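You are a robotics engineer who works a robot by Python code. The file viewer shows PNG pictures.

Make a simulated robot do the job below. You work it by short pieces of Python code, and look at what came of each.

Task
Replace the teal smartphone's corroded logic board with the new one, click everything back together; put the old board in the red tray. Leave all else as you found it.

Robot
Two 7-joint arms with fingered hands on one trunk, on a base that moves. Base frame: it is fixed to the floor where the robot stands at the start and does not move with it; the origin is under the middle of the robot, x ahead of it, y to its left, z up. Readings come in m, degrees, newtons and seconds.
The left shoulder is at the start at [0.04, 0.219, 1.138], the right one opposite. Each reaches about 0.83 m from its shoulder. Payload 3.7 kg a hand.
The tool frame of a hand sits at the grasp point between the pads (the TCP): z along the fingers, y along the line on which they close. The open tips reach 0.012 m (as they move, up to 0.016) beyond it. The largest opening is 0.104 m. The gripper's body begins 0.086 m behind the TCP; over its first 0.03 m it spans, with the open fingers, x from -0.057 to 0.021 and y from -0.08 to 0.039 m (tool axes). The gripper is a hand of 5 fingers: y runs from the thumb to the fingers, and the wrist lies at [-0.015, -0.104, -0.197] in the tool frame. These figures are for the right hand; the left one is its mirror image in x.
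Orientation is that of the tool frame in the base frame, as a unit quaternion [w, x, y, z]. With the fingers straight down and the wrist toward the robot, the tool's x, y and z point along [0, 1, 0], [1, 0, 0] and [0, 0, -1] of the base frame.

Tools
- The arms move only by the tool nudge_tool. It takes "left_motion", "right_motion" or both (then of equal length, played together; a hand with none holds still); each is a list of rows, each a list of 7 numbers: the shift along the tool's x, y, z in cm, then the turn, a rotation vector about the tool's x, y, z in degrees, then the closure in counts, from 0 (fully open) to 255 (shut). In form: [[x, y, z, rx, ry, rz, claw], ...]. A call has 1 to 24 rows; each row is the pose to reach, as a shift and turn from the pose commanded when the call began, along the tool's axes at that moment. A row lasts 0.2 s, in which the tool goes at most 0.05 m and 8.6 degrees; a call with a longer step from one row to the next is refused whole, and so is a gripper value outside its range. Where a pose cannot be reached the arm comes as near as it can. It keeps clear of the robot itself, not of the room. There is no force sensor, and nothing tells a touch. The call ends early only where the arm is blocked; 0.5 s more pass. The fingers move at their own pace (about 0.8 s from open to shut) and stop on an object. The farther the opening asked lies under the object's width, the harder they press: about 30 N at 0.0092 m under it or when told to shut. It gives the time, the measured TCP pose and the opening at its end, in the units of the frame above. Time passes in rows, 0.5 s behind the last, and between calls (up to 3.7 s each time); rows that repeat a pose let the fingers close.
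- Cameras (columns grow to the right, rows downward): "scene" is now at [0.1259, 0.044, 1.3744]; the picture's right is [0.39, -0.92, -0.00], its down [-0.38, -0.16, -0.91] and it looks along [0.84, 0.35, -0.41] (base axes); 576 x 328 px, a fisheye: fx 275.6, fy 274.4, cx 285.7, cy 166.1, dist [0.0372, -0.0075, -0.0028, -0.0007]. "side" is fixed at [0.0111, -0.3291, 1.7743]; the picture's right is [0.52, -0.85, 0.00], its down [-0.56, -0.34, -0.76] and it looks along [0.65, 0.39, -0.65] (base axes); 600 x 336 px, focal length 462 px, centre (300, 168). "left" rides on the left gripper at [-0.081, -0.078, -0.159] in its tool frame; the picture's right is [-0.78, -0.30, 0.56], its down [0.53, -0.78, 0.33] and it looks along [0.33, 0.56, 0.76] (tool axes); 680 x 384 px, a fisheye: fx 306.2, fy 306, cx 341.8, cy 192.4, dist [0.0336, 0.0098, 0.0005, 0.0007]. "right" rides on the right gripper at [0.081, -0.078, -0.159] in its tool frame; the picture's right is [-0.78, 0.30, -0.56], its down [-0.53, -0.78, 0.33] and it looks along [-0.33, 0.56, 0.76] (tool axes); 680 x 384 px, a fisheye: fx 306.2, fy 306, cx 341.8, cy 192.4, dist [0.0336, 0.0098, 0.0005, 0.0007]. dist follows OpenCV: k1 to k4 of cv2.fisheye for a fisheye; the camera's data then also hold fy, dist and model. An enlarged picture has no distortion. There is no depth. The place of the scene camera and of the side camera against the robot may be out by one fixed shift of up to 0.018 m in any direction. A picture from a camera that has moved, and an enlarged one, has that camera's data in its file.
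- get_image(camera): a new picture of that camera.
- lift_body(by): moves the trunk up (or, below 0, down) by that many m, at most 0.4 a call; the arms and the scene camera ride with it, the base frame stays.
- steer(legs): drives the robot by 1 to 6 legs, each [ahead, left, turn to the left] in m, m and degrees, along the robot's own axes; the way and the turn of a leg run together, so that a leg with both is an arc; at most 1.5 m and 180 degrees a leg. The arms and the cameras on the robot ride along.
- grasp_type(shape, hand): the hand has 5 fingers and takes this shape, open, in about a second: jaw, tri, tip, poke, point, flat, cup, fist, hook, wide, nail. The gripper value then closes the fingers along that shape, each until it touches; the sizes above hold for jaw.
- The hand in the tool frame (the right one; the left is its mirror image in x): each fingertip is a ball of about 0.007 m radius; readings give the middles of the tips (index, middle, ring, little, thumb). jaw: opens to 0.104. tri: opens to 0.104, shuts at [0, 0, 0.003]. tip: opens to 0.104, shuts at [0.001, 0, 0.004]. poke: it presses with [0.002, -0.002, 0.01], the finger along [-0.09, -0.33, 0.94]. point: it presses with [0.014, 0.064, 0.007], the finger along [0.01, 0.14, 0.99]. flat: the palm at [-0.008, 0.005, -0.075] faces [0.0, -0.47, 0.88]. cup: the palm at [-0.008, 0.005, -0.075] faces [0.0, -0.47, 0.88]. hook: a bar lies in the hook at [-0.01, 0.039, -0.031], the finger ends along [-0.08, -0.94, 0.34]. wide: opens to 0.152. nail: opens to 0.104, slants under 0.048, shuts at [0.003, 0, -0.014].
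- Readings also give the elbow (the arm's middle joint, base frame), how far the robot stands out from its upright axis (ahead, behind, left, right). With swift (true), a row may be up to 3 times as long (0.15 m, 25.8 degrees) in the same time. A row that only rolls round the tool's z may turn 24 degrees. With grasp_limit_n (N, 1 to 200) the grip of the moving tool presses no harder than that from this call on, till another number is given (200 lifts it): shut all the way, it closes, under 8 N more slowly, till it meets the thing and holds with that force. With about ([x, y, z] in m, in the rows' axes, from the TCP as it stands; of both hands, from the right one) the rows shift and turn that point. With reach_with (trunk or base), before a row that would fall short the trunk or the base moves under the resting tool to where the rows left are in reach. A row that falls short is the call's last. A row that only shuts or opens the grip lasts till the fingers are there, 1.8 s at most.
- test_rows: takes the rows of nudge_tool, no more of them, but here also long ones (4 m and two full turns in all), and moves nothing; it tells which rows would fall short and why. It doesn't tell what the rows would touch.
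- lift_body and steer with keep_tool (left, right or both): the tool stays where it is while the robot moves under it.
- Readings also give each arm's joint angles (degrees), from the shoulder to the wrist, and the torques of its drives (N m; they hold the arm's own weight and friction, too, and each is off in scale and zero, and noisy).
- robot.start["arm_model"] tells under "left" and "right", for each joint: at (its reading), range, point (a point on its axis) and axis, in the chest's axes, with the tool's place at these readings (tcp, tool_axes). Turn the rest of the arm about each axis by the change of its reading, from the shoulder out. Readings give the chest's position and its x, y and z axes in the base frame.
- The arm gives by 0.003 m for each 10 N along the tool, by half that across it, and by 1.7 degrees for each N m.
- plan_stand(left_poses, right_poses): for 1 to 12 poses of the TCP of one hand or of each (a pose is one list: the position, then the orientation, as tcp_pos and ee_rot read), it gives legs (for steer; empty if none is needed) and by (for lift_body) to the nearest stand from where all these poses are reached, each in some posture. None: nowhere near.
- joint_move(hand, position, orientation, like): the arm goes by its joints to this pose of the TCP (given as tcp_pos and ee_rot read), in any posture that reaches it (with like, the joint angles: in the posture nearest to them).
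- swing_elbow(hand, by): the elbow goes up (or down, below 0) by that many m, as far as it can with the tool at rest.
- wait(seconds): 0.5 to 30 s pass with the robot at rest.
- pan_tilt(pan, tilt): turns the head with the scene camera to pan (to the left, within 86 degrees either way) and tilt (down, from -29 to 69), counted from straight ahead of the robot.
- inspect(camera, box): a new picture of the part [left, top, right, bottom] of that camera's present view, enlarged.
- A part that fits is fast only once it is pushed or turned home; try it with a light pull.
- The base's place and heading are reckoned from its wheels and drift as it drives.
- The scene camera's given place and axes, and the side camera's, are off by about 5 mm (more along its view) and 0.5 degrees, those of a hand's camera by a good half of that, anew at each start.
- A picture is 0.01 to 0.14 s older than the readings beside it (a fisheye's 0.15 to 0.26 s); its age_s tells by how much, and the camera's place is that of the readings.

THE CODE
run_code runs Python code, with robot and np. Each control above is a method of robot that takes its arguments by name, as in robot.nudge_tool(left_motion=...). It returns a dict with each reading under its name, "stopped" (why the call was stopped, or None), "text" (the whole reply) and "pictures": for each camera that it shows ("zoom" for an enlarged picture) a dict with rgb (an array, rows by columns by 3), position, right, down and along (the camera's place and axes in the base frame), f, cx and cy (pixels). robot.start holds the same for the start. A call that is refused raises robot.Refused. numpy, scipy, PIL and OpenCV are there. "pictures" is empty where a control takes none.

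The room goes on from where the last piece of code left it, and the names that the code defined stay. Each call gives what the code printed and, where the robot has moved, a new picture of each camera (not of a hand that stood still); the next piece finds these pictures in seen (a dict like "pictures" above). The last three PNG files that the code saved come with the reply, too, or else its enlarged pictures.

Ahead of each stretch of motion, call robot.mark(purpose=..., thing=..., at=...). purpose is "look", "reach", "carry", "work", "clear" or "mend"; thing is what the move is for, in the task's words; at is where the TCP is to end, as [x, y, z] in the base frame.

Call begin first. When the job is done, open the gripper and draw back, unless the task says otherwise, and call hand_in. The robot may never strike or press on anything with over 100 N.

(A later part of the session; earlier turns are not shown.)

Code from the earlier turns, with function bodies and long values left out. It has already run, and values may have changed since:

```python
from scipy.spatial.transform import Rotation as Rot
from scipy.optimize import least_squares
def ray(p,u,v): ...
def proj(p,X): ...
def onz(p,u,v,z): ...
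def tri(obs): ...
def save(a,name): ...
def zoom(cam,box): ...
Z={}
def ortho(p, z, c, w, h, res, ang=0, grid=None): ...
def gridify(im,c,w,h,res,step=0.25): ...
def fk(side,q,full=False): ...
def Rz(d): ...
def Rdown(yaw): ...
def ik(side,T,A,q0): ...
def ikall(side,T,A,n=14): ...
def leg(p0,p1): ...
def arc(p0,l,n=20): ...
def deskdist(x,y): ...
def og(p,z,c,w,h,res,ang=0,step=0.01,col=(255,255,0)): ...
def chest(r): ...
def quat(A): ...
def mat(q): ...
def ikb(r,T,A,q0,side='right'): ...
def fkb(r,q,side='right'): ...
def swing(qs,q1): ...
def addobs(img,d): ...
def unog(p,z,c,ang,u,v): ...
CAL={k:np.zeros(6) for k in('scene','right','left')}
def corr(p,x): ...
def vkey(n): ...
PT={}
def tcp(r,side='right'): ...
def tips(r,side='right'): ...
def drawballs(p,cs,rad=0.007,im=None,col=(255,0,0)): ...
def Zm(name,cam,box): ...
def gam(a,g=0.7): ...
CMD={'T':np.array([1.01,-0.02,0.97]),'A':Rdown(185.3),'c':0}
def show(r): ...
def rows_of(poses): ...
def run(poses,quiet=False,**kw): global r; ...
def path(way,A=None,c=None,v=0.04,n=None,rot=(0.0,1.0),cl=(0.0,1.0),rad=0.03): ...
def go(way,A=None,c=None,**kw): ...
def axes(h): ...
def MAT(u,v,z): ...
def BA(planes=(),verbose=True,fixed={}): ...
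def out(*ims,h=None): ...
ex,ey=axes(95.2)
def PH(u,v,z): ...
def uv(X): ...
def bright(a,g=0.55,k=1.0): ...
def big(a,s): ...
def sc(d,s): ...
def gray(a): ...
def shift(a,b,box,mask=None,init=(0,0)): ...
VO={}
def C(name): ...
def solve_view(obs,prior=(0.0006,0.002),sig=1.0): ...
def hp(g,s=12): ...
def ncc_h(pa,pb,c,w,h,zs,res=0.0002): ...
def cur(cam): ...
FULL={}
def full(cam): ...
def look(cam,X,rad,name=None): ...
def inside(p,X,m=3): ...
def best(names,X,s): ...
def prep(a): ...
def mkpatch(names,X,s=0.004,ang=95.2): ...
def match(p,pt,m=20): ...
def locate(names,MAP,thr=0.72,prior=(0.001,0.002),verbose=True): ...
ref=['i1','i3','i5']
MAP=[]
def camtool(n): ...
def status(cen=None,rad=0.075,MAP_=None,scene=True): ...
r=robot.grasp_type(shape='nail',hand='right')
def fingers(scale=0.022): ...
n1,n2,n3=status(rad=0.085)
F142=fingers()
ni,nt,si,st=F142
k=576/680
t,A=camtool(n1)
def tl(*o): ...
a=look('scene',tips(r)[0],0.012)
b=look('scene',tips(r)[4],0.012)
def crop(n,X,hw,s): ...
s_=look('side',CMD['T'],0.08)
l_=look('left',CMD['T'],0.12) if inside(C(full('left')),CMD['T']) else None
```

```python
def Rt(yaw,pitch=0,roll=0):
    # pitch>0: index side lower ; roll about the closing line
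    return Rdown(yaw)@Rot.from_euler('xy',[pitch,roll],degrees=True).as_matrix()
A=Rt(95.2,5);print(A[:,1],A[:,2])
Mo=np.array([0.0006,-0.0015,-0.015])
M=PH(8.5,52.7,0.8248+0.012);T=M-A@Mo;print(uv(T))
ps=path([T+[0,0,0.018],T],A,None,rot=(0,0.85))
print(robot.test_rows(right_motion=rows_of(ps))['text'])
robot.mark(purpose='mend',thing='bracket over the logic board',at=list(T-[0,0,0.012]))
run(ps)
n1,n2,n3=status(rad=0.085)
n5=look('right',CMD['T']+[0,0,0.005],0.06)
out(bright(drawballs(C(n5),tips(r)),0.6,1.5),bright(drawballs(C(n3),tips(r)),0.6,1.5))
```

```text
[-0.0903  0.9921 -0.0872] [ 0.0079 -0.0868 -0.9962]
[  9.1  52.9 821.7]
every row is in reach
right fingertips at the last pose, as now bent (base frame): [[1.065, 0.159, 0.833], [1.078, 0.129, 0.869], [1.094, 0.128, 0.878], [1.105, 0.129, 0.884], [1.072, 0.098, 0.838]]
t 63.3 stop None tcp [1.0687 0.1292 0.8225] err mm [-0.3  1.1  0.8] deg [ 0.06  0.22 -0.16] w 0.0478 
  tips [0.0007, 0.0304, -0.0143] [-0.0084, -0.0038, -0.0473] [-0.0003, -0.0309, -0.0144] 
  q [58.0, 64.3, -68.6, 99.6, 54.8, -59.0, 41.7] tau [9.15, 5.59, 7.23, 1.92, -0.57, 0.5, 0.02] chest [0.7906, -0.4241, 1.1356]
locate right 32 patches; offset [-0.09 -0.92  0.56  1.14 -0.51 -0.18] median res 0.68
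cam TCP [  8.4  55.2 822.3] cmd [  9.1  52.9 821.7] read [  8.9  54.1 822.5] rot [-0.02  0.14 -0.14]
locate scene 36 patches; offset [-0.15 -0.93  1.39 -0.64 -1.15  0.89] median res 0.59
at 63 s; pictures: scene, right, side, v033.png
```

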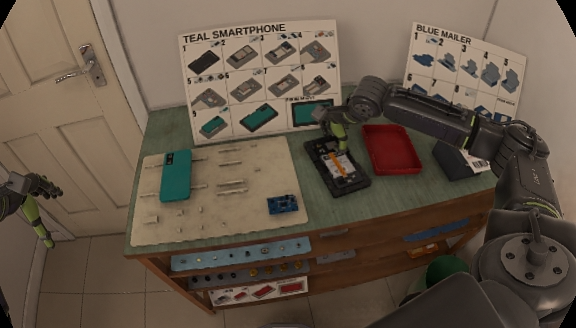

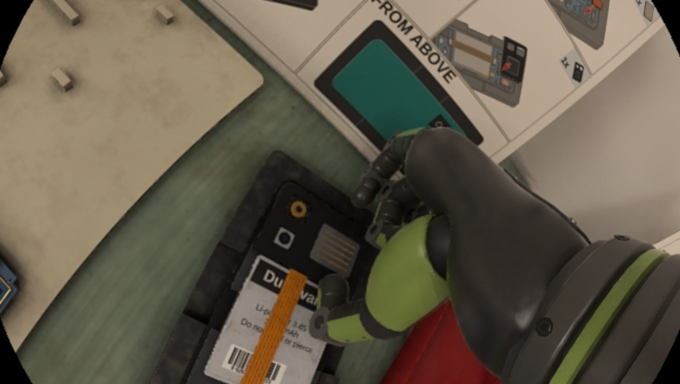

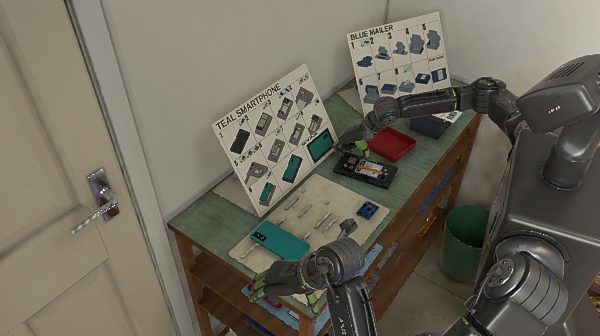

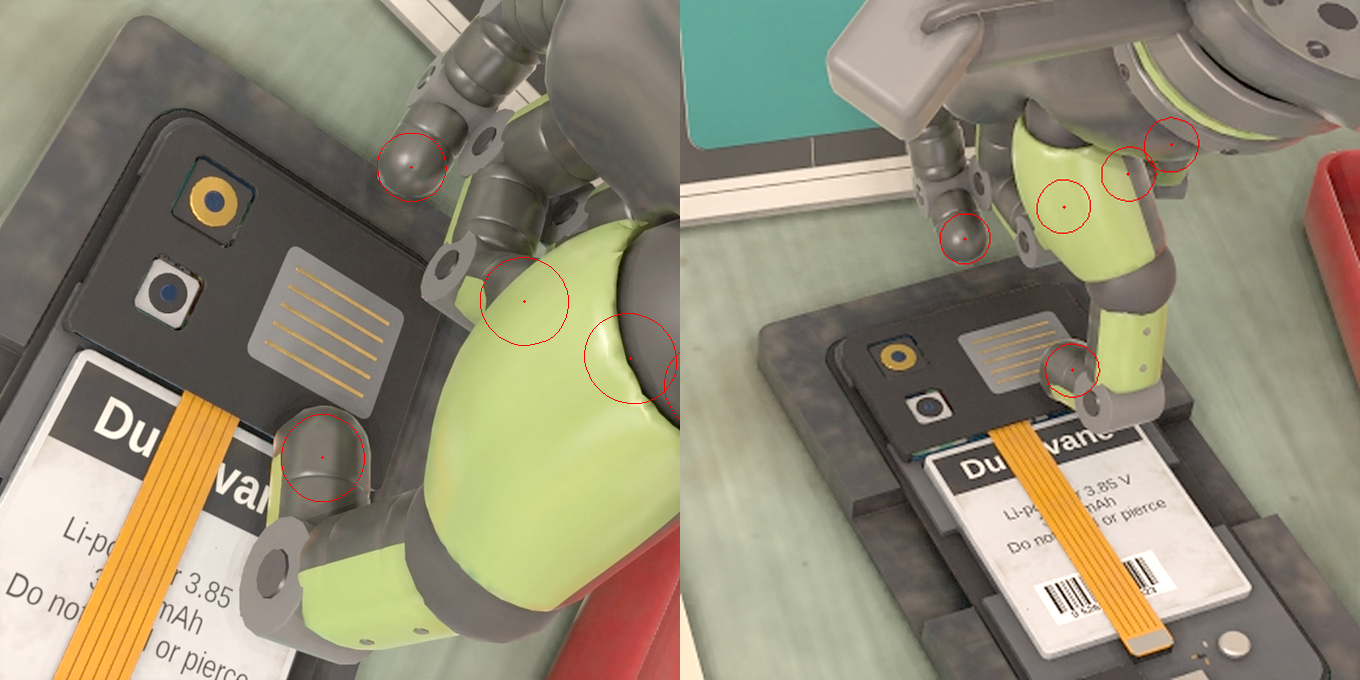

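```python
t,A=camtool(n1);bi=np.array([0.7,27.8,-14.7])/1000;bt=np.array([1.0,-30.8,-15.2])/1000
print(uv(t+A@bi),uv(t+A@bt))
d=np.array([7.8,23.0,828.2])-uv(t+A@bt);print(d)
T=CMD['T']+ex*d[0]/1000+ey*d[1]/1000+[0,0,d[2]/1000-0.0006]
go([T+[0,0,0.004],T],n=4,rad=0.002)
n1,n2,n3=status(rad=0.085)
t,A=camtool(n1);print(uv(t+A@bi),uv(t+A@bt))
n5=look('right',CMD['T']+[0,0,0.012],0.05);s_=look('side',CMD['T']+[0,0,0.012],0.08)
out(bright(C(n5)['rgb'],0.6,1.5),bright(C(n3)['rgb'],0.6,1.5));out(big(bright(C(s_)['rgb'],0.6,1.5),2))
```

```text
[  7.8  84.2 834.5] [  7.4  25.8 840.1]
[  0.4  -2.8 -11.9]
t 64.4 stop None tcp [1.069  0.1243 0.8085] err mm [-0.7 -1.  -0.7] deg [ 0.06  0.22 -0.16] w 0.0478 
  tips [0.0007, 0.0304, -0.0143] [-0.0084, -0.0038, -0.0473] [-0.0003, -0.0309, -0.0144] 
  q [56.5, 64.3, -69.0, 99.5, 53.5, -57.4, 42.5] tau [9.03, 6.88, 7.02, 2.31, -0.49, 0.51, 0.01] chest [0.7906, -0.4241, 1.1356]
locate right 27 patches; offset [ 3.02 -2.14 -0.93 -0.48 -0.13  1.53] median res 0.64
cam TCP [  8.7  51.7 811.8] cmd [  9.5  50.1 809.2] read [  8.7  49.2 808.5] rot [-0.22  0.21 -0.16]
locate scene 33 patches; offset [ 0.28 -0.69  1.06 -0.32 -1.81  0.92] median res 0.64
[  8.1  80.7 824. ] [  7.7  22.4 829.8]
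at 64 s; pictures: scene, right, side, v034.png, v035.png
```

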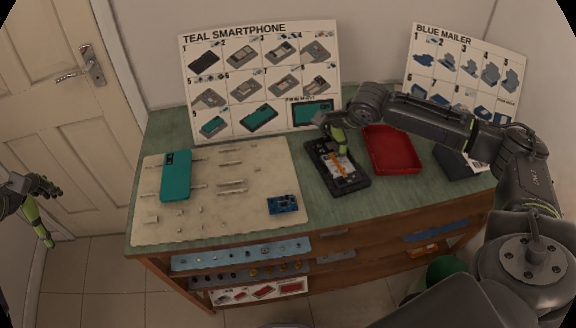

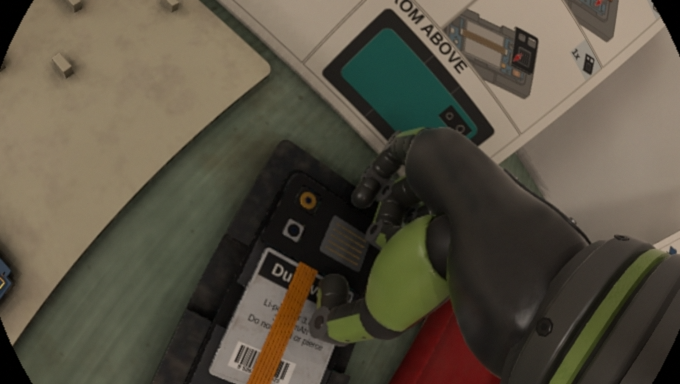

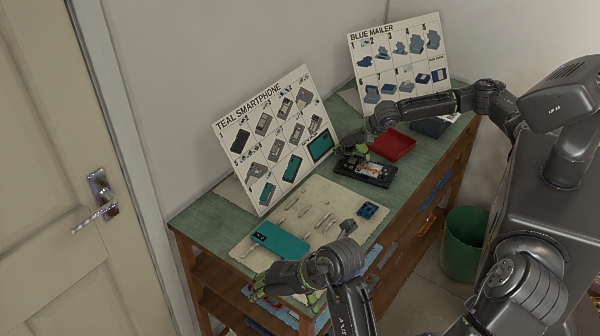

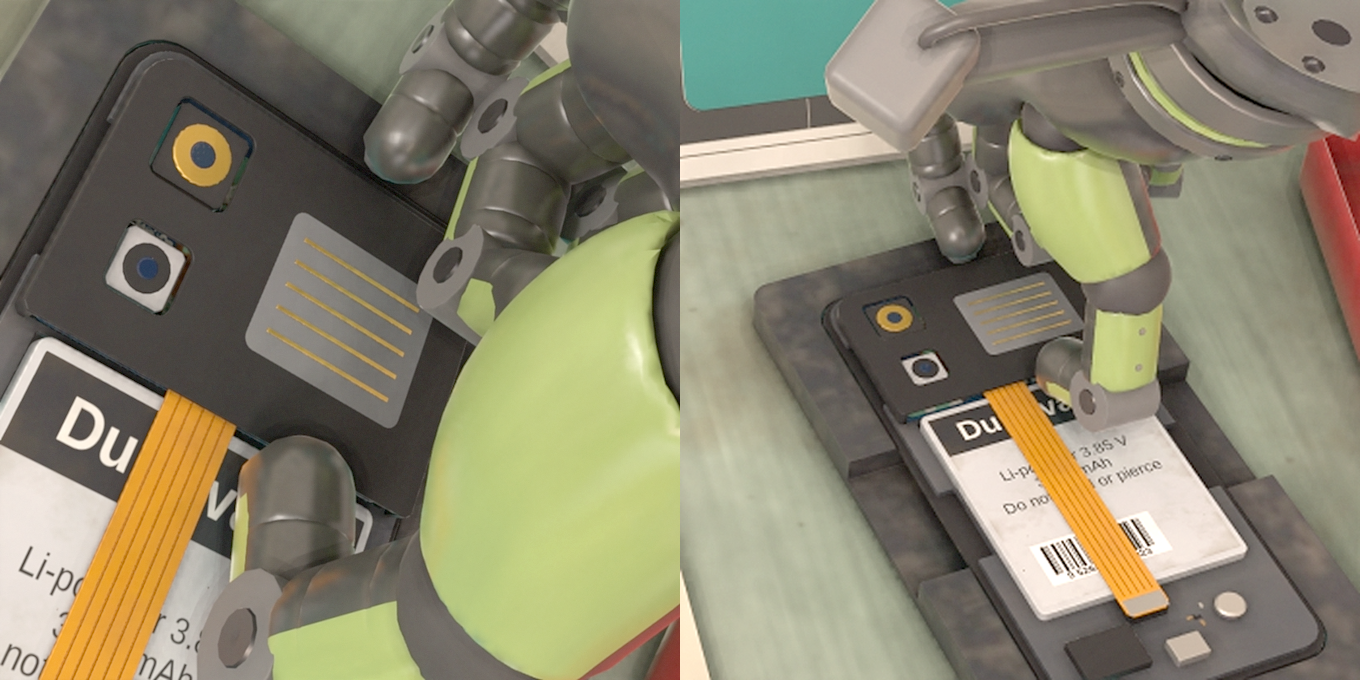

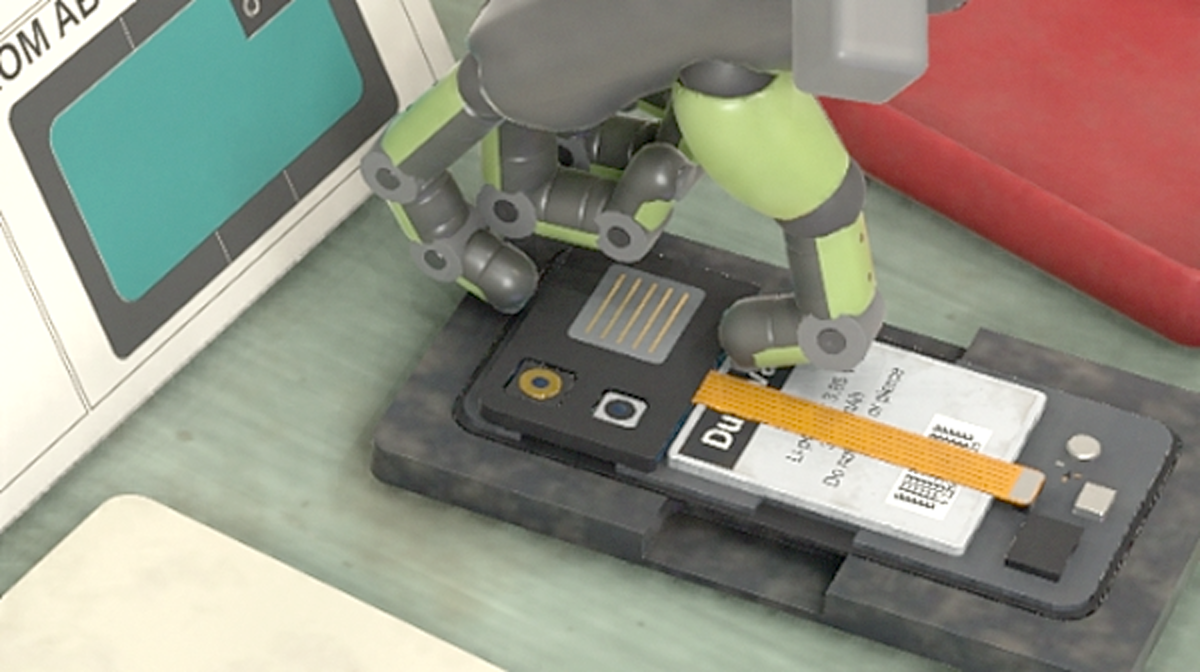

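```python
def patches(names,lst): return [p for p in (mkpatch(names,PH(u,v,z),s) for u,v,z,s in lst) if p]
MBAT=patches(ref,[(u,v,0.8189,0.004) for u,v in [(-20,19),(-27,12),(-27,24),(6,19),(16,19),(24,12),(24,24),(-18,0),(-20,-10),(8,0),(15,0),(6,-10),(15,-10),(-21,-26),(-21,-35),(6,-26),(6,-35),(-29,-42),(26,-42)]])
MBRK=patches(ref,[(u,v,0.8208,0.004) for u,v in [(-2,43),(-2,59),(22,43),(22,59),(10,51)]])
MCAM=patches(ref,[(-22.5,62.4,0.8204,0.0055),(-22.7,42.4,0.8198,0.0055)])
VO.pop(vkey(n1))
locate([n1,n2],MAP+MBAT+MBRK+MCAM)
t,A=camtool(n1);print(uv(t),uv(t+A@bi),uv(t+A@bt))
k=576/680
print(uv(tri([(C(n5),410,137),(C(n3),(961-680)*k,233*k)])[0]),uv(tri([(C(n5),298,488),(C(n3),(1065-680)*k,367*k)])[0]))
```

```text
locate right 45 patches; offset [ 2.89 -2.25 -0.95 -0.58 -0.08  0.64] median res 0.74
[  8.6  51.7 811.8] [  8.   80.7 823.9] [  7.6  22.4 829.8]
[ 11.1  87.5 818.6] [  9.3  22.6 827.7]
at 64 s; pictures: none, as the robot has not moved
```

```python
g=robot.get_image(camera='right');print(g['text'],g['pictures']['right']['age_s'],g['pictures']['right']['position'],Z[n1]['position'],Z[n1]['age_s'])
FULL.clear()
n1b=look('right',PH(0,0,0.815),0.11);print(np.abs(Z[n1b]['rgb'].astype(int)-Z[n1]['rgb']).mean(),Z[n1b]['position'],Z[n1b]['cx'],Z[n1]['cx'])
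r=robot.wait(seconds=0.5);show(r)
n1,n2,n3=status(rad=0.085,MAP_=MAP+MBAT+MBRK+MCAM)
t,A=camtool(n1);print(uv(t+A@bi),uv(t+A@bt))
```

```text
taken 0.232 [0.9939 0.054  0.9749] [0.9939 0.054  0.9749] 0.232
10.0018238177624 [0.9939 0.054  0.9749] 447.7 436.7
t 64.9 stop None tcp [1.069  0.1241 0.8085] err mm [-0.7 -1.2 -0.7] deg [ 0.06  0.11 -0.16] w 0.0479 
  tips [0.0007, 0.0304, -0.0143] [-0.0084, -0.0038, -0.0473] [-0.0003, -0.0309, -0.0144] 
  q [56.5, 64.3, -69.0, 99.5, 53.5, -57.4, 42.5] tau [9.32, 6.61, 7.07, 2.18, -0.42, 0.4, -0.02] chest [0.7906, -0.4241, 1.1356]
locate right 48 patches; offset [ 1.61 -1.56  1.28  0.8  -0.43  1.13] median res 0.80
cam TCP [  8.5  51.8 809.3] cmd [  9.5  50.1 809.2] read [  8.7  49.  808.5] rot [-0.18  0.24 -0.11]
locate scene 54 patches; offset [ 0.33 -2.03  1.57 -2.06 -1.73  1.86] median res 0.61
[  7.9  80.8 821.4] [  7.5  22.5 827.2]
at 65 s; pictures: scene, side, 219_zoom.png, 221_zoom.png, 222_zoom.png
```

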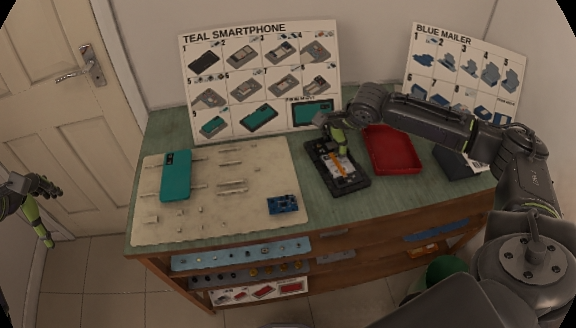

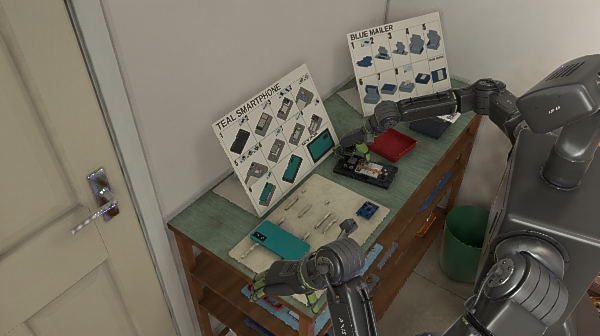

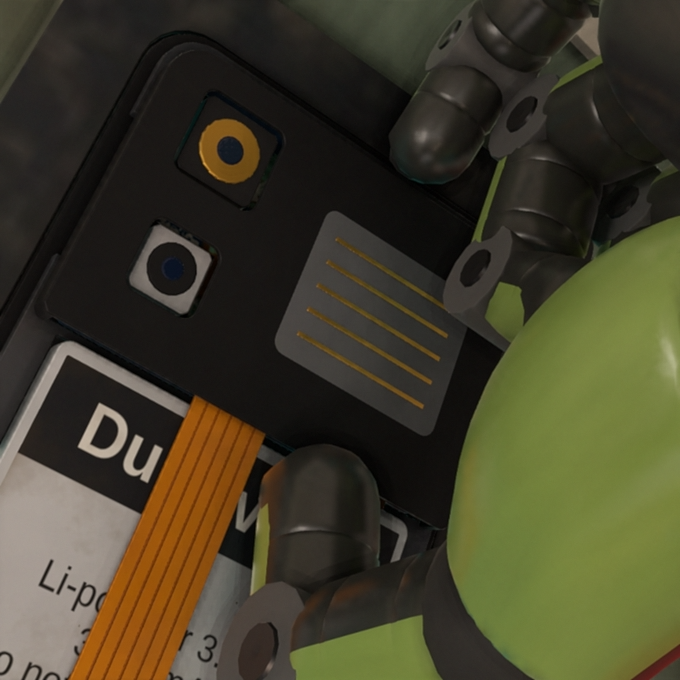

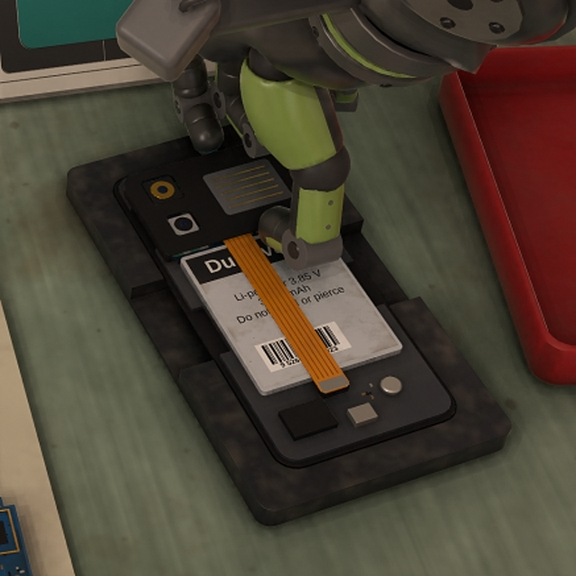

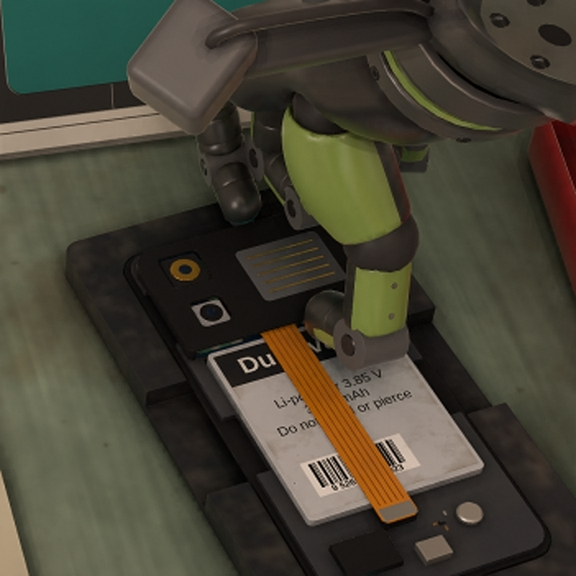

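```python
def settle(s=0.5):
    global r
    r=robot.wait(seconds=s);show(r)
T=CMD['T']+[0,0,-0.0012]
run([(T,CMD['A'],142),(T,CMD['A'],142)])
run([(T,CMD['A'],255)],grasp_limit_n=6);settle()
n1,n2,n3=status(rad=0.085,MAP_=MAP+MBAT)
n5=look('right',CMD['T']+[0,0,0.012],0.05);s_=look('side',CMD['T']+[0,0,0.012],0.08)
out(bright(C(n5)['rgb'],0.6,1.5),bright(C(n3)['rgb'],0.6,1.5));out(big(bright(C(s_)['rgb'],0.6,1.5),2))
```

```text
t 65.3 stop None tcp [1.069  0.1242 0.8082] err mm [-0.7 -1.1  0.2] deg [ 0.18  0.11 -0.16] w 0.0449 
  tips [0.0007, 0.0304, -0.0143] [-0.0084, -0.0038, -0.0473] [-0.0003, -0.0309, -0.0144] 
  q [56.4, 64.3, -69.0, 99.4, 53.4, -57.3, 42.6] tau [8.24, 5.58, 6.45, 1.56, -0.36, 0.36, -0.1] chest [0.7905, -0.4244, 1.1356]
t 67.4 stop None tcp [1.069  0.1249 0.8085] err mm [-0.7 -0.4  0.5] deg [ 0.17  0.22 -0.27] w 0.0429 
  tips [0.0009, 0.0288, -0.0142] [-0.0091, -0.0043, -0.0574] [0.0006, -0.0269, -0.0149] 
  q [56.4, 64.2, -69.0, 99.3, 53.3, -57.3, 42.6] tau [7.86, 6.19, 5.58, 2.54, 0.0, 0.01, -0.04] chest [0.7906, -0.4238, 1.1356]
t 68.1 stop None tcp [1.069  0.1249 0.8085] err mm [-0.7 -0.4  0.5] deg [ 0.17  0.23 -0.16] w 0.0429 
  tips [0.0009, 0.0288, -0.0142] [-0.0088, -0.0015, -0.0593] [0.0006, -0.0269, -0.0149] 
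  q [56.4, 64.2, -69.0, 99.3, 53.3, -57.3, 42.6] tau [7.8, 5.95, 5.72, 2.44, 0.01, -0.02, -0.05] chest [0.7906, -0.4238, 1.1356]
locate right 41 patches; offset [ 2.36 -1.61  0.13  0.78  0.56 -0.62] median res 0.58
cam TCP [  8.8  52.9 808.6] cmd [  9.5  50.1 808. ] read [  8.8  49.8 808.5] rot [ 0.05  0.22 -0.21]
locate scene 49 patches; offset [-0.16 -1.26  1.51 -1.11 -1.01  1.67] median res 0.56
at 68 s; pictures: scene, right, side, v036.png, v037.png
```

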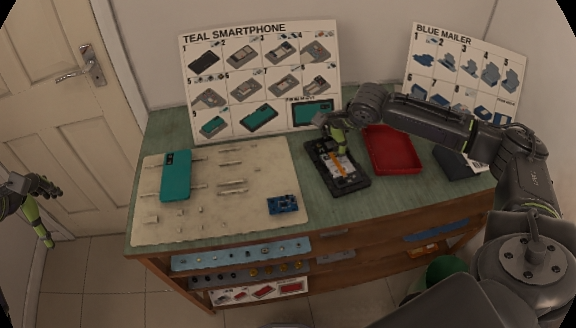

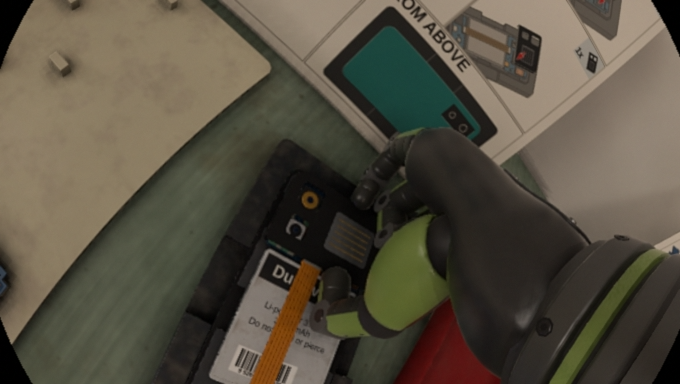

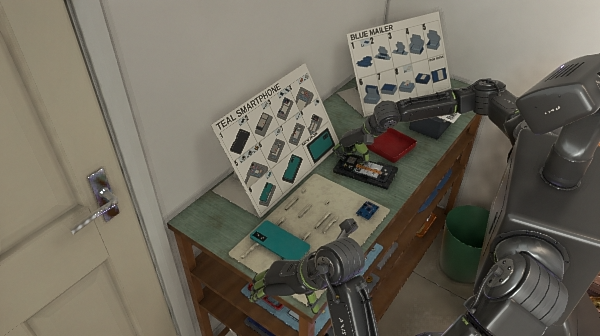

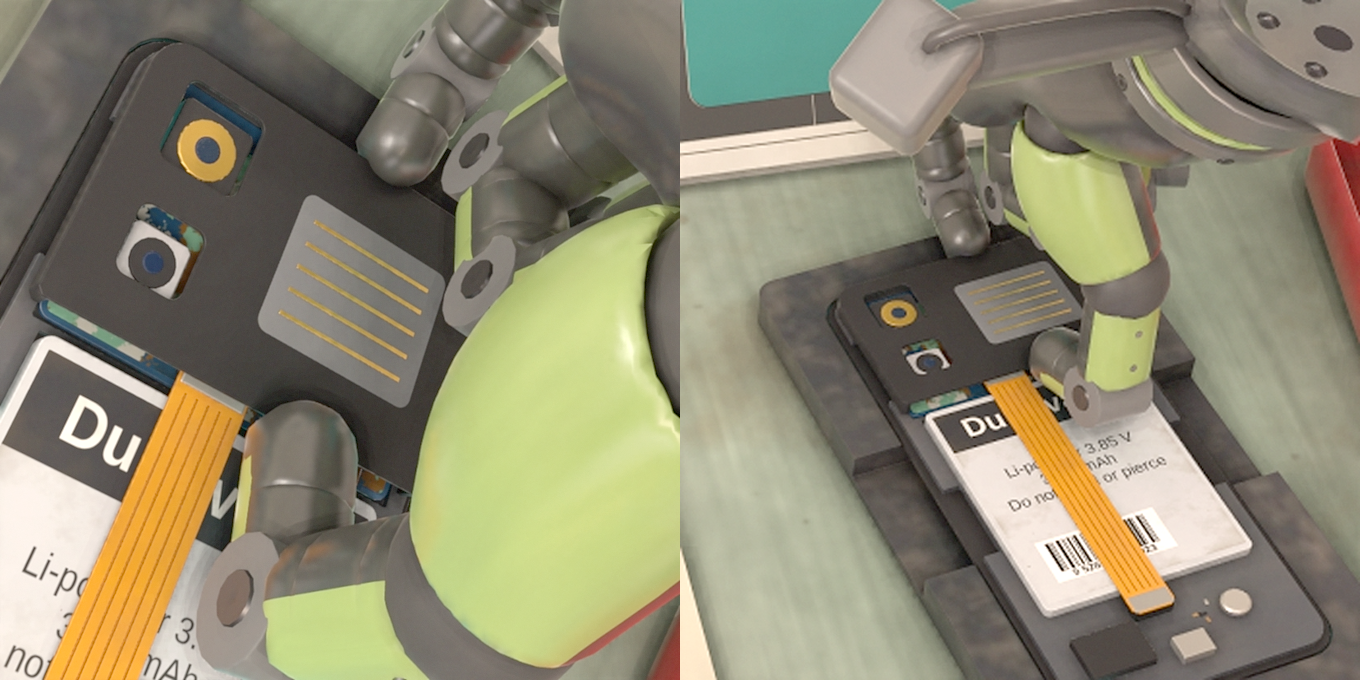

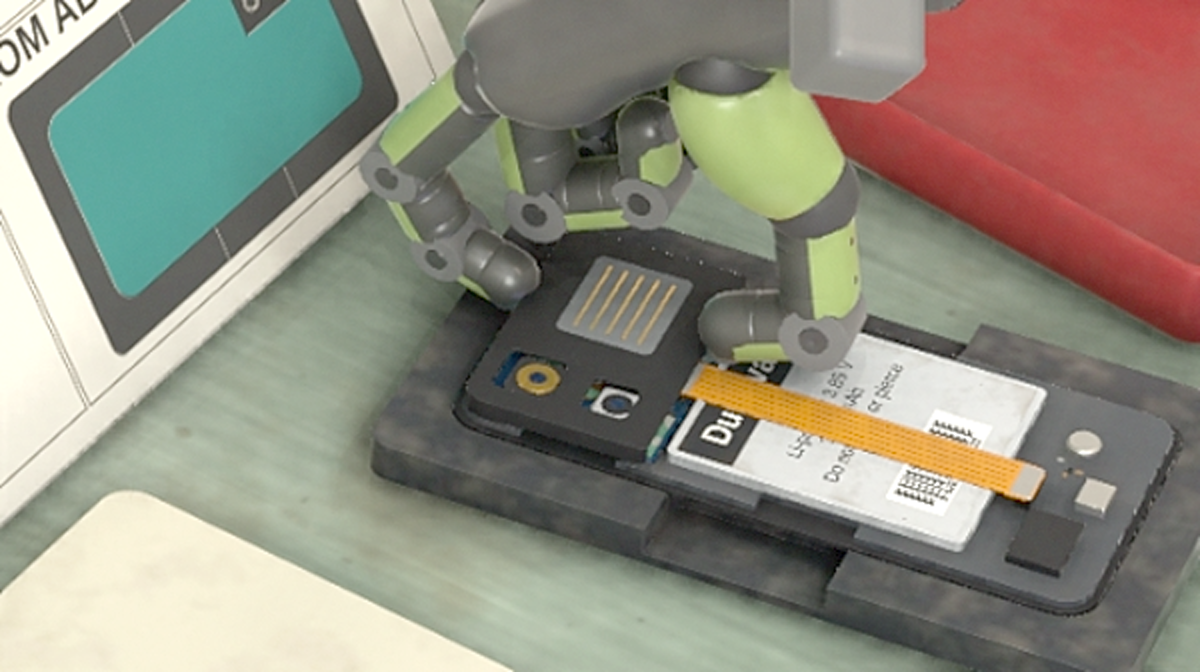

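```python
T=CMD['T']+[0,0,0.016]
robot.mark(purpose='work',thing='bracket over the logic board',at=list(T))
go([T],n=4);settle()
n1,n2,n3=status(rad=0.085,MAP_=MAP+MBAT)
n5=look('right',CMD['T']+[0,0,0.006],0.055);s_=look('side',CMD['T']+[0,0,0.004],0.08)
out(bright(C(n5)['rgb'],0.6,1.5),bright(C(n3)['rgb'],0.6,1.5));out(big(bright(C(s_)['rgb'],0.6,1.5),2))
```

```text
t 69.2 stop None tcp [1.0685 0.1249 0.8241] err mm [-1.2 -0.4  0.1] deg [ 0.06  0.22 -0.16] w 0.0403 
  tips [0.0012, 0.0271, -0.0143] [-0.0088, -0.0015, -0.0593] [0.0019, -0.0265, -0.015] 
  q [57.7, 64.9, -68.2, 100.5, 54.8, -59.3, 41.9] tau [9.6, 6.68, 7.2, 2.16, -0.43, 0.38, -0.05] chest [0.7907, -0.424, 1.1356]
t 69.7 stop None tcp [1.0686 0.125  0.8242] err mm [-1.1 -0.3  0.2] deg [ 0.06  0.11 -0.16] w 0.0403 
  tips [0.0012, 0.0271, -0.0143] [-0.0088, -0.0015, -0.0593] [0.0019, -0.0265, -0.015] 
  q [57.7, 64.9, -68.2, 100.5, 54.8, -59.3, 41.9] tau [9.25, 5.94, 7.25, 1.75, -0.47, 0.51, -0.03] chest [0.7907, -0.4241, 1.1356]
locate right 41 patches; offset [-0.35  0.24  1.03  1.17  0.99  1.02] median res 0.59
cam TCP [  8.8  51.6 824.2] cmd [  9.5  50.1 824. ] read [  8.4  49.9 824.2] rot [-0.03  0.18 -0.15]
locate scene 52 patches; offset [-0.33 -2.4   1.47 -2.69 -0.78  2.29] median res 0.77
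at 70 s; pictures: scene, right, side, v038.png, v039.png
```

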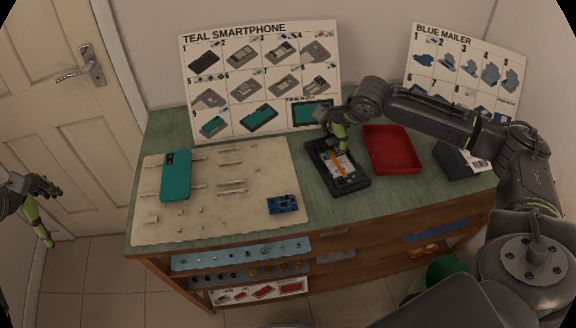

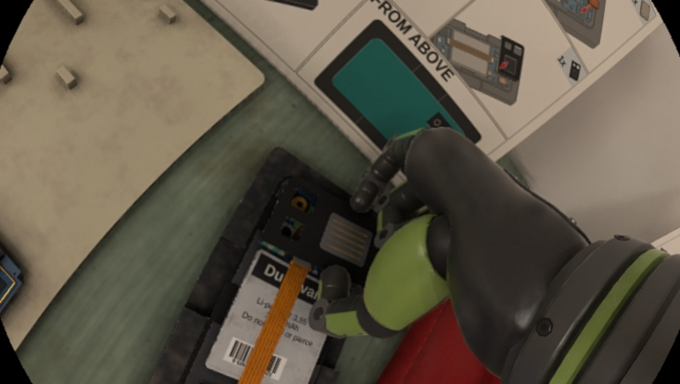

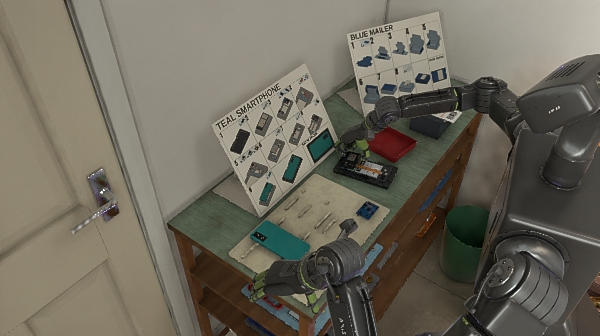

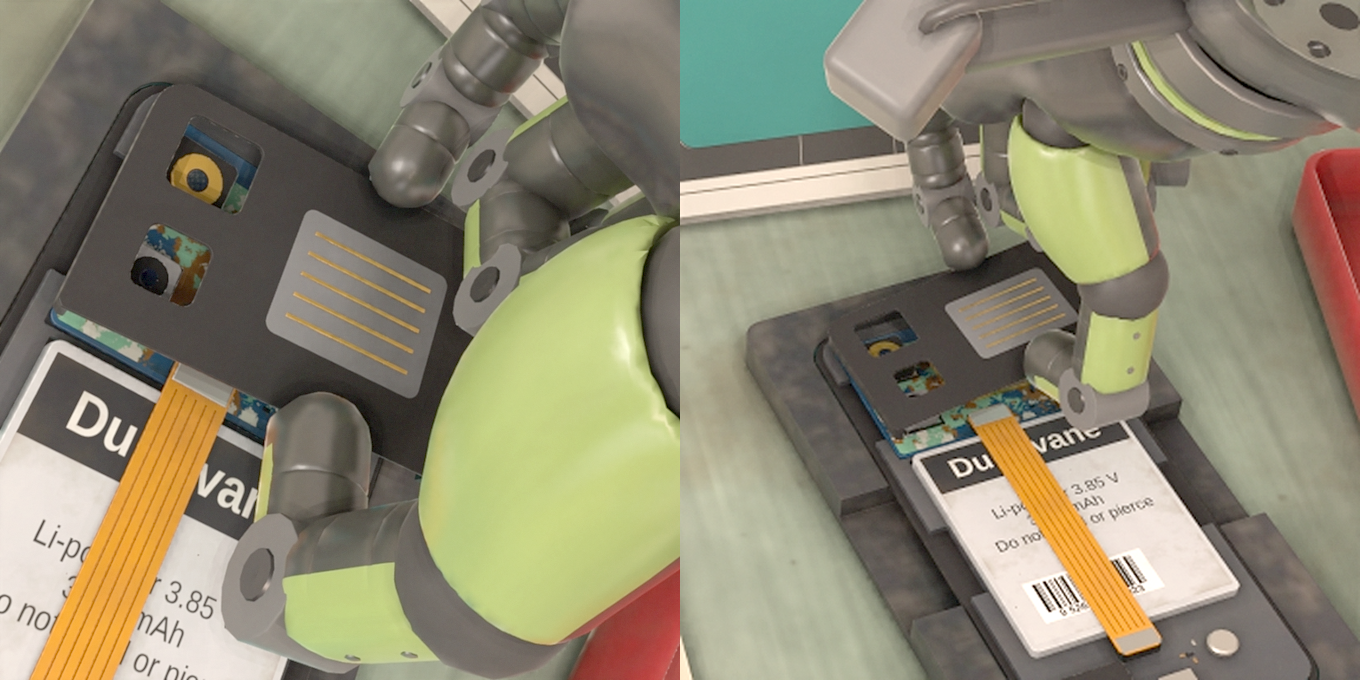

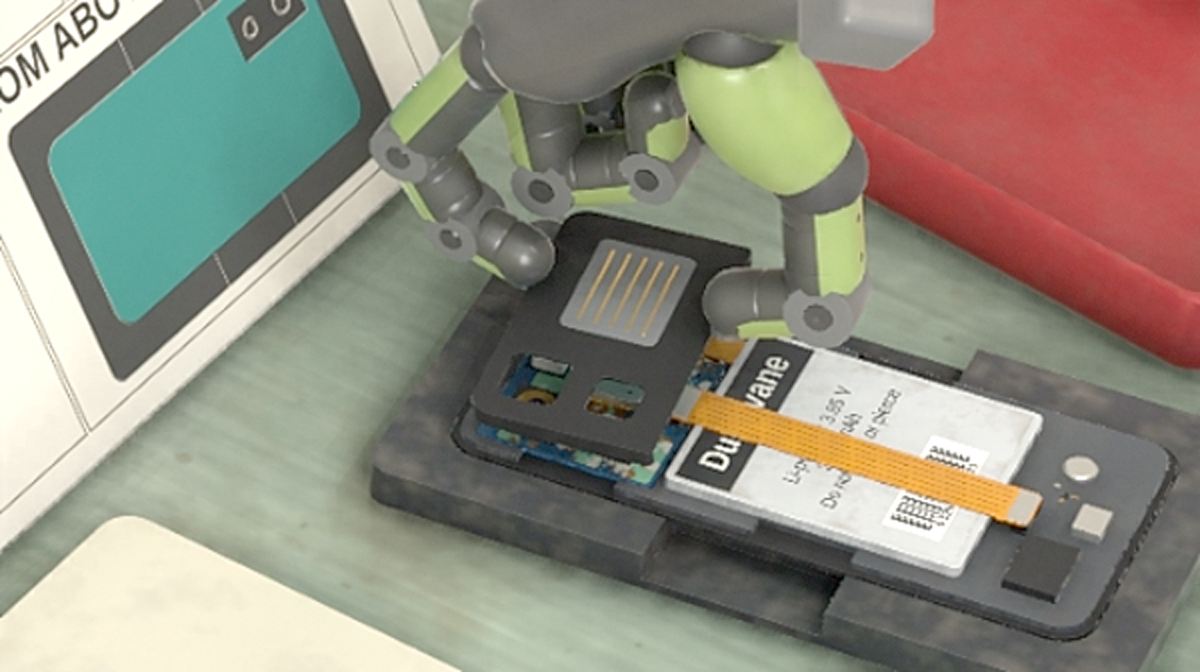

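```python
T=CMD['T']+[0,0,0.018]
robot.mark(purpose='carry',thing='bracket over the logic board',at=list(MAT(48.5,-11.5,0.805)))
go([T],n=4);settle()
n1,n2,n3=status(rad=0.085,MAP_=MAP+MBAT)
n5=look('right',CMD['T']+[0,0,0.006],0.055);s_=look('side',CMD['T']+[0,0,-0.004],0.08)
out(bright(C(n5)['rgb'],0.6,1.5),bright(C(n3)['rgb'],0.6,1.5));out(big(bright(C(s_)['rgb'],0.6,1.5),2))
```

```text
t 70.8 stop None tcp [1.0699 0.1246 0.8431] err mm [ 0.2 -0.7  1.1] deg [ 0.06  0.11 -0.16] w 0.0403 
  tips [0.0012, 0.0271, -0.0143] [-0.0088, -0.0015, -0.0593] [0.0019, -0.0265, -0.015] 
  q [59.2, 65.6, -67.1, 101.7, 56.4, -61.6, 41.2] tau [9.72, 6.25, 7.43, 1.94, -0.42, 0.37, -0.01] chest [0.7906, -0.4241, 1.1356]
t 71.3 stop None tcp [1.0701 0.1247 0.843 ] err mm [ 0.4 -0.6  1. ] deg [ 0.06  0.11 -0.16] w 0.0403 
  tips [0.0012, 0.0271, -0.0143] [-0.0088, -0.0015, -0.0593] [0.0019, -0.0265, -0.015] 
  q [59.2, 65.6, -67.1, 101.7, 56.4, -61.6, 41.2] tau [9.16, 5.69, 7.16, 1.7, -0.48, 0.5, -0.03] chest [0.7907, -0.4241, 1.1356]
locate right 48 patches; offset [ 0.22 -0.44  1.29  1.7  -0.52  0.76] median res 0.60
cam TCP [  9.   51.3 841.9] cmd [  9.5  50.1 842. ] read [  9.9  49.5 843. ] rot [ 0.05  0.12 -0.13]
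locate scene 54 patches; offset [-0.05 -2.45  1.49 -2.65 -1.2   2.49] median res 0.70
at 71 s; pictures: scene, right, side, v040.png, v041.png
```

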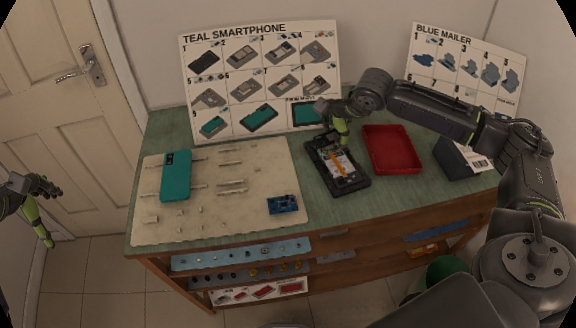

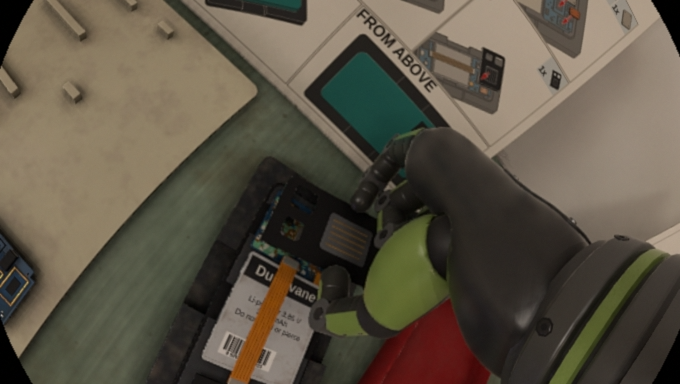

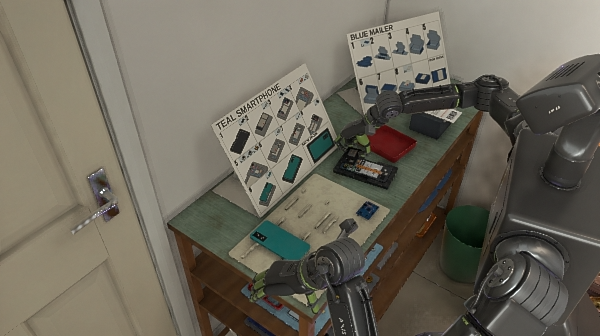

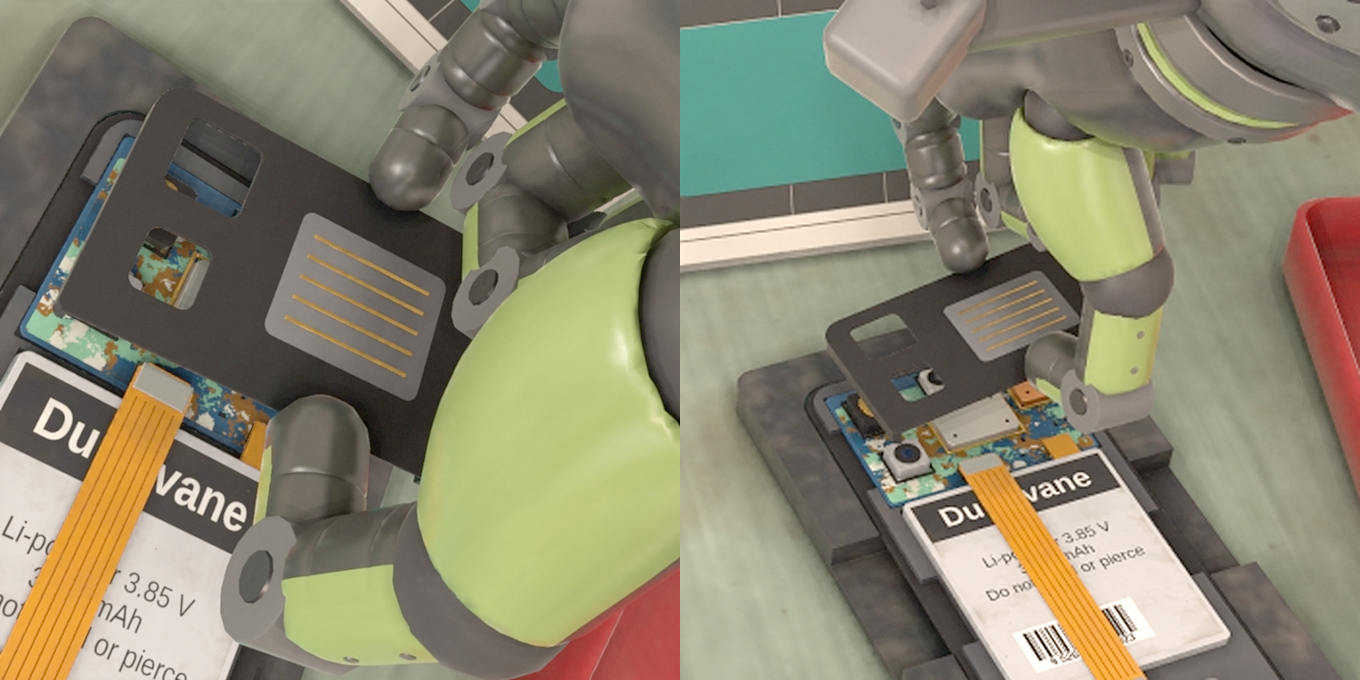

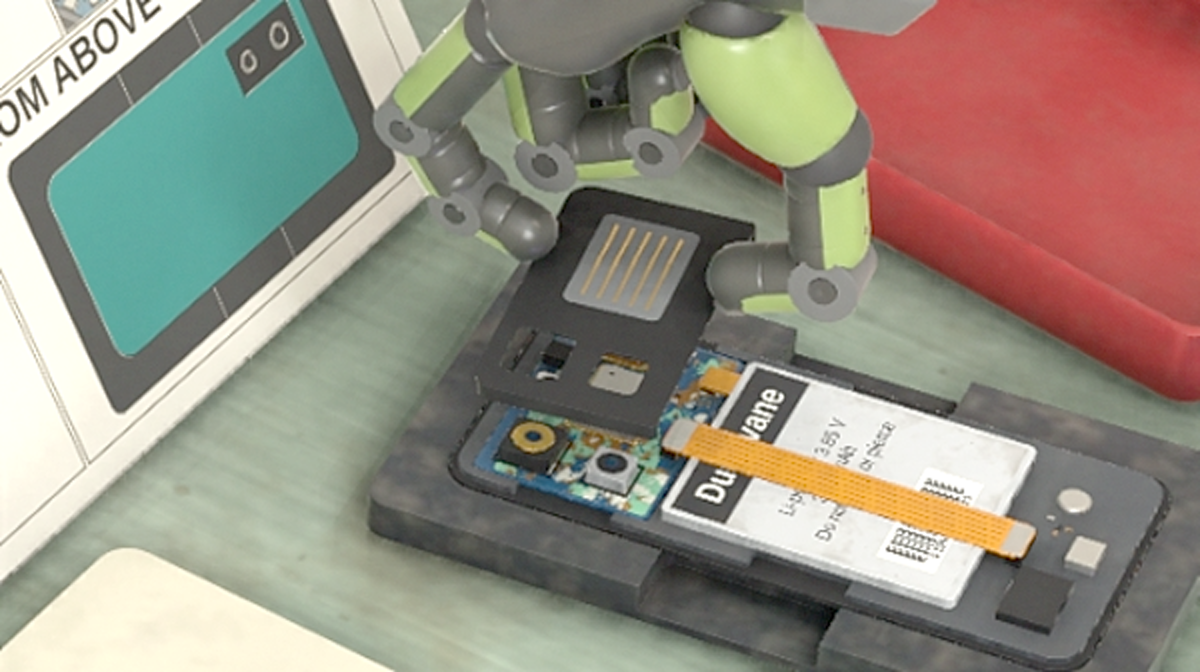

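```python
def pnp(obs,c0,R0=None,T0=None,prior=None):
    """obs: (image, model point (seated, base frame), u, v); returns rotation and new place of c0"""
    R0=np.eye(3) if R0 is None else R0; T0=c0 if T0 is None else T0
    cs={n:C(n) for n,_,_,_ in obs}
    def f(x):
        R=Rot.from_rotvec(x[3:]/50).as_matrix()@R0
        e=np.concatenate([proj(cs[n],R@(X-c0)+T0+x[:3]/1000)-[u,v] for n,X,u,v in obs])
        return e if prior is None else np.r_[e,x[3:]/50/np.radians(prior)]
    s=least_squares(f,np.zeros(6),loss='soft_l1',f_scale=2);R=Rot.from_rotvec(s.x[3:]/50).as_matrix()@R0
    return R,T0+s.x[:3]/1000,np.round(s.fun,1)
def rdeg(R):
    w=np.degrees(Rot.from_matrix(R).as_rotvec());return np.round([w@ex,w@ey,w[2]],1)
k=576/680;zb=0.8208
mp={'l1a':PH(-1.6,43.4,zb),'l1b':PH(22.4,43.4,zb),'l5a':PH(-1.6,59.4,zb),'l5b':PH(22.4,59.4,zb),'hg':PH(-22.5,62.4,zb),'hs':PH(-22.65,42.4,zb)}
obs=[(n5,mp[a],*q) for a,q in {'l1a':(286,317),'l1b':(405,376),'l5a':(316,237),'l5b':(427,294),'hg':(215,167),'hs':(170,268)}.items()]
obs+=[(n3,mp[a],q[0]*k,q[1]*k) for a,q in {'l1a':(307,348),'l5a':(275,308),'l5b':(358,281),'hg':(202,337),'hs':(238,382)}.items()]
cb=PH(-1.5,51.3,zb)
Rb,Tb,e=pnp(obs,cb,T0=cb+[0,0,0.03]);print(rdeg(Rb),uv(Tb),e)
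t,A=camtool(n1);print(uv(t),A.T@(Tb-t))
for k_ in('r3a','r3b','flex1'): print(k_,PT[k_],(PT[k_]-MAT(0,0,0))@axes(85.3)[0],(PT[k_]-MAT(0,0,0))@axes(85.3)[1])
```

```text
[-3.  -7.8  1.7] [ -1.6  52.1 850.3] [-0.9  0.3  0.4 -0.2 -1.9 -1.2  1.3  0.3 -0.1  0.3  0.6 -0.  -0.4  1.   2.4  4.3 -1.2 -0.3  1.3 -1.9 -0.3 -1. ]
[  9.   51.3 841.9] [ 0.0107  0.0001 -0.0085]
r3a [0.7655 0.0606 0.8125] 0.01247039823130835 -0.023474897963461826
r3b [0.8368 0.0544 0.8125] 0.08400945860553921 -0.02379137517023697
flex1 [0.8702 0.1072 0.8124] 0.1130335767044693 0.03156396325462997
at 71 s; pictures: none, as the robot has not moved
```

```python
def carry_pose(Rp,Tp,Rg,Tg,tcam):
    """hand pose (commanded) that takes a part from (Rp,Tp) to (Rg,Tg); tcam = located TCP now"""
    D=Rg@Rp.T; return Tg+D@(tcam-Tp)+(CMD['T']-tcam),D@CMD['A']
Tg=MAT(48.3,-11,0.8172)
T,A=carry_pose(Rb,Tb,Rz(-9.9),Tg,t);print(T,A)
robot.mark(purpose='carry',thing='bracket over the logic board',at=list(T))
go([CMD['T']+[-0.01,-0.003,0.008],T+[0.01,0,0.04],T+[0,0,0.008]],A,v=0.035,rot=(0.1,0.85));settle()
n5=look('right',Tg,0.06);n3=look('scene',Tg,0.07)
out(bright(C(n5)['rgb'],0.6,1.2),bright(C(n3)['rgb'],0.6,1.2))
```

```text
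[0.8121 0.0675 0.8075] [[-0.985   0.1024 -0.1387]
 [ 0.1065  0.9941 -0.0222]
 [ 0.1356 -0.0367 -0.9901]]
t 75.0 stop None tcp [0.8138 0.0685 0.8153] err mm [ 1.7  1.  -0.2] deg [-0.01  0.02  0.16] w 0.0023 
  tips [0.0036, 0.004, -0.0125] [-0.009, -0.0031, -0.0478] [0.0019, -0.0141, -0.0157] 
  q [57.2, 32.4, -74.7, 110.2, 28.8, -85.8, 87.3] tau [10.56, 1.12, 6.24, 3.73, -0.84, 0.08, 0.02] chest [0.7893, -0.4219, 1.1379]
t 75.5 stop None tcp [0.8135 0.0682 0.8152] err mm [ 1.4  0.7 -0.3] deg [-0.01  0.02  0.16] w 0.0004 
  tips [0.004, 0.0048, -0.0134] [-0.0092, -0.0041, -0.047] [0.0025, -0.0062, -0.0142] 
  q [57.2, 32.4, -74.7, 110.2, 28.8, -85.8, 87.3] tau [11.14, 1.15, 6.15, 3.41, -0.74, 0.17, -0.03] chest [0.7892, -0.4219, 1.1379]
at 76 s; pictures: scene, right, side, v042.png
```

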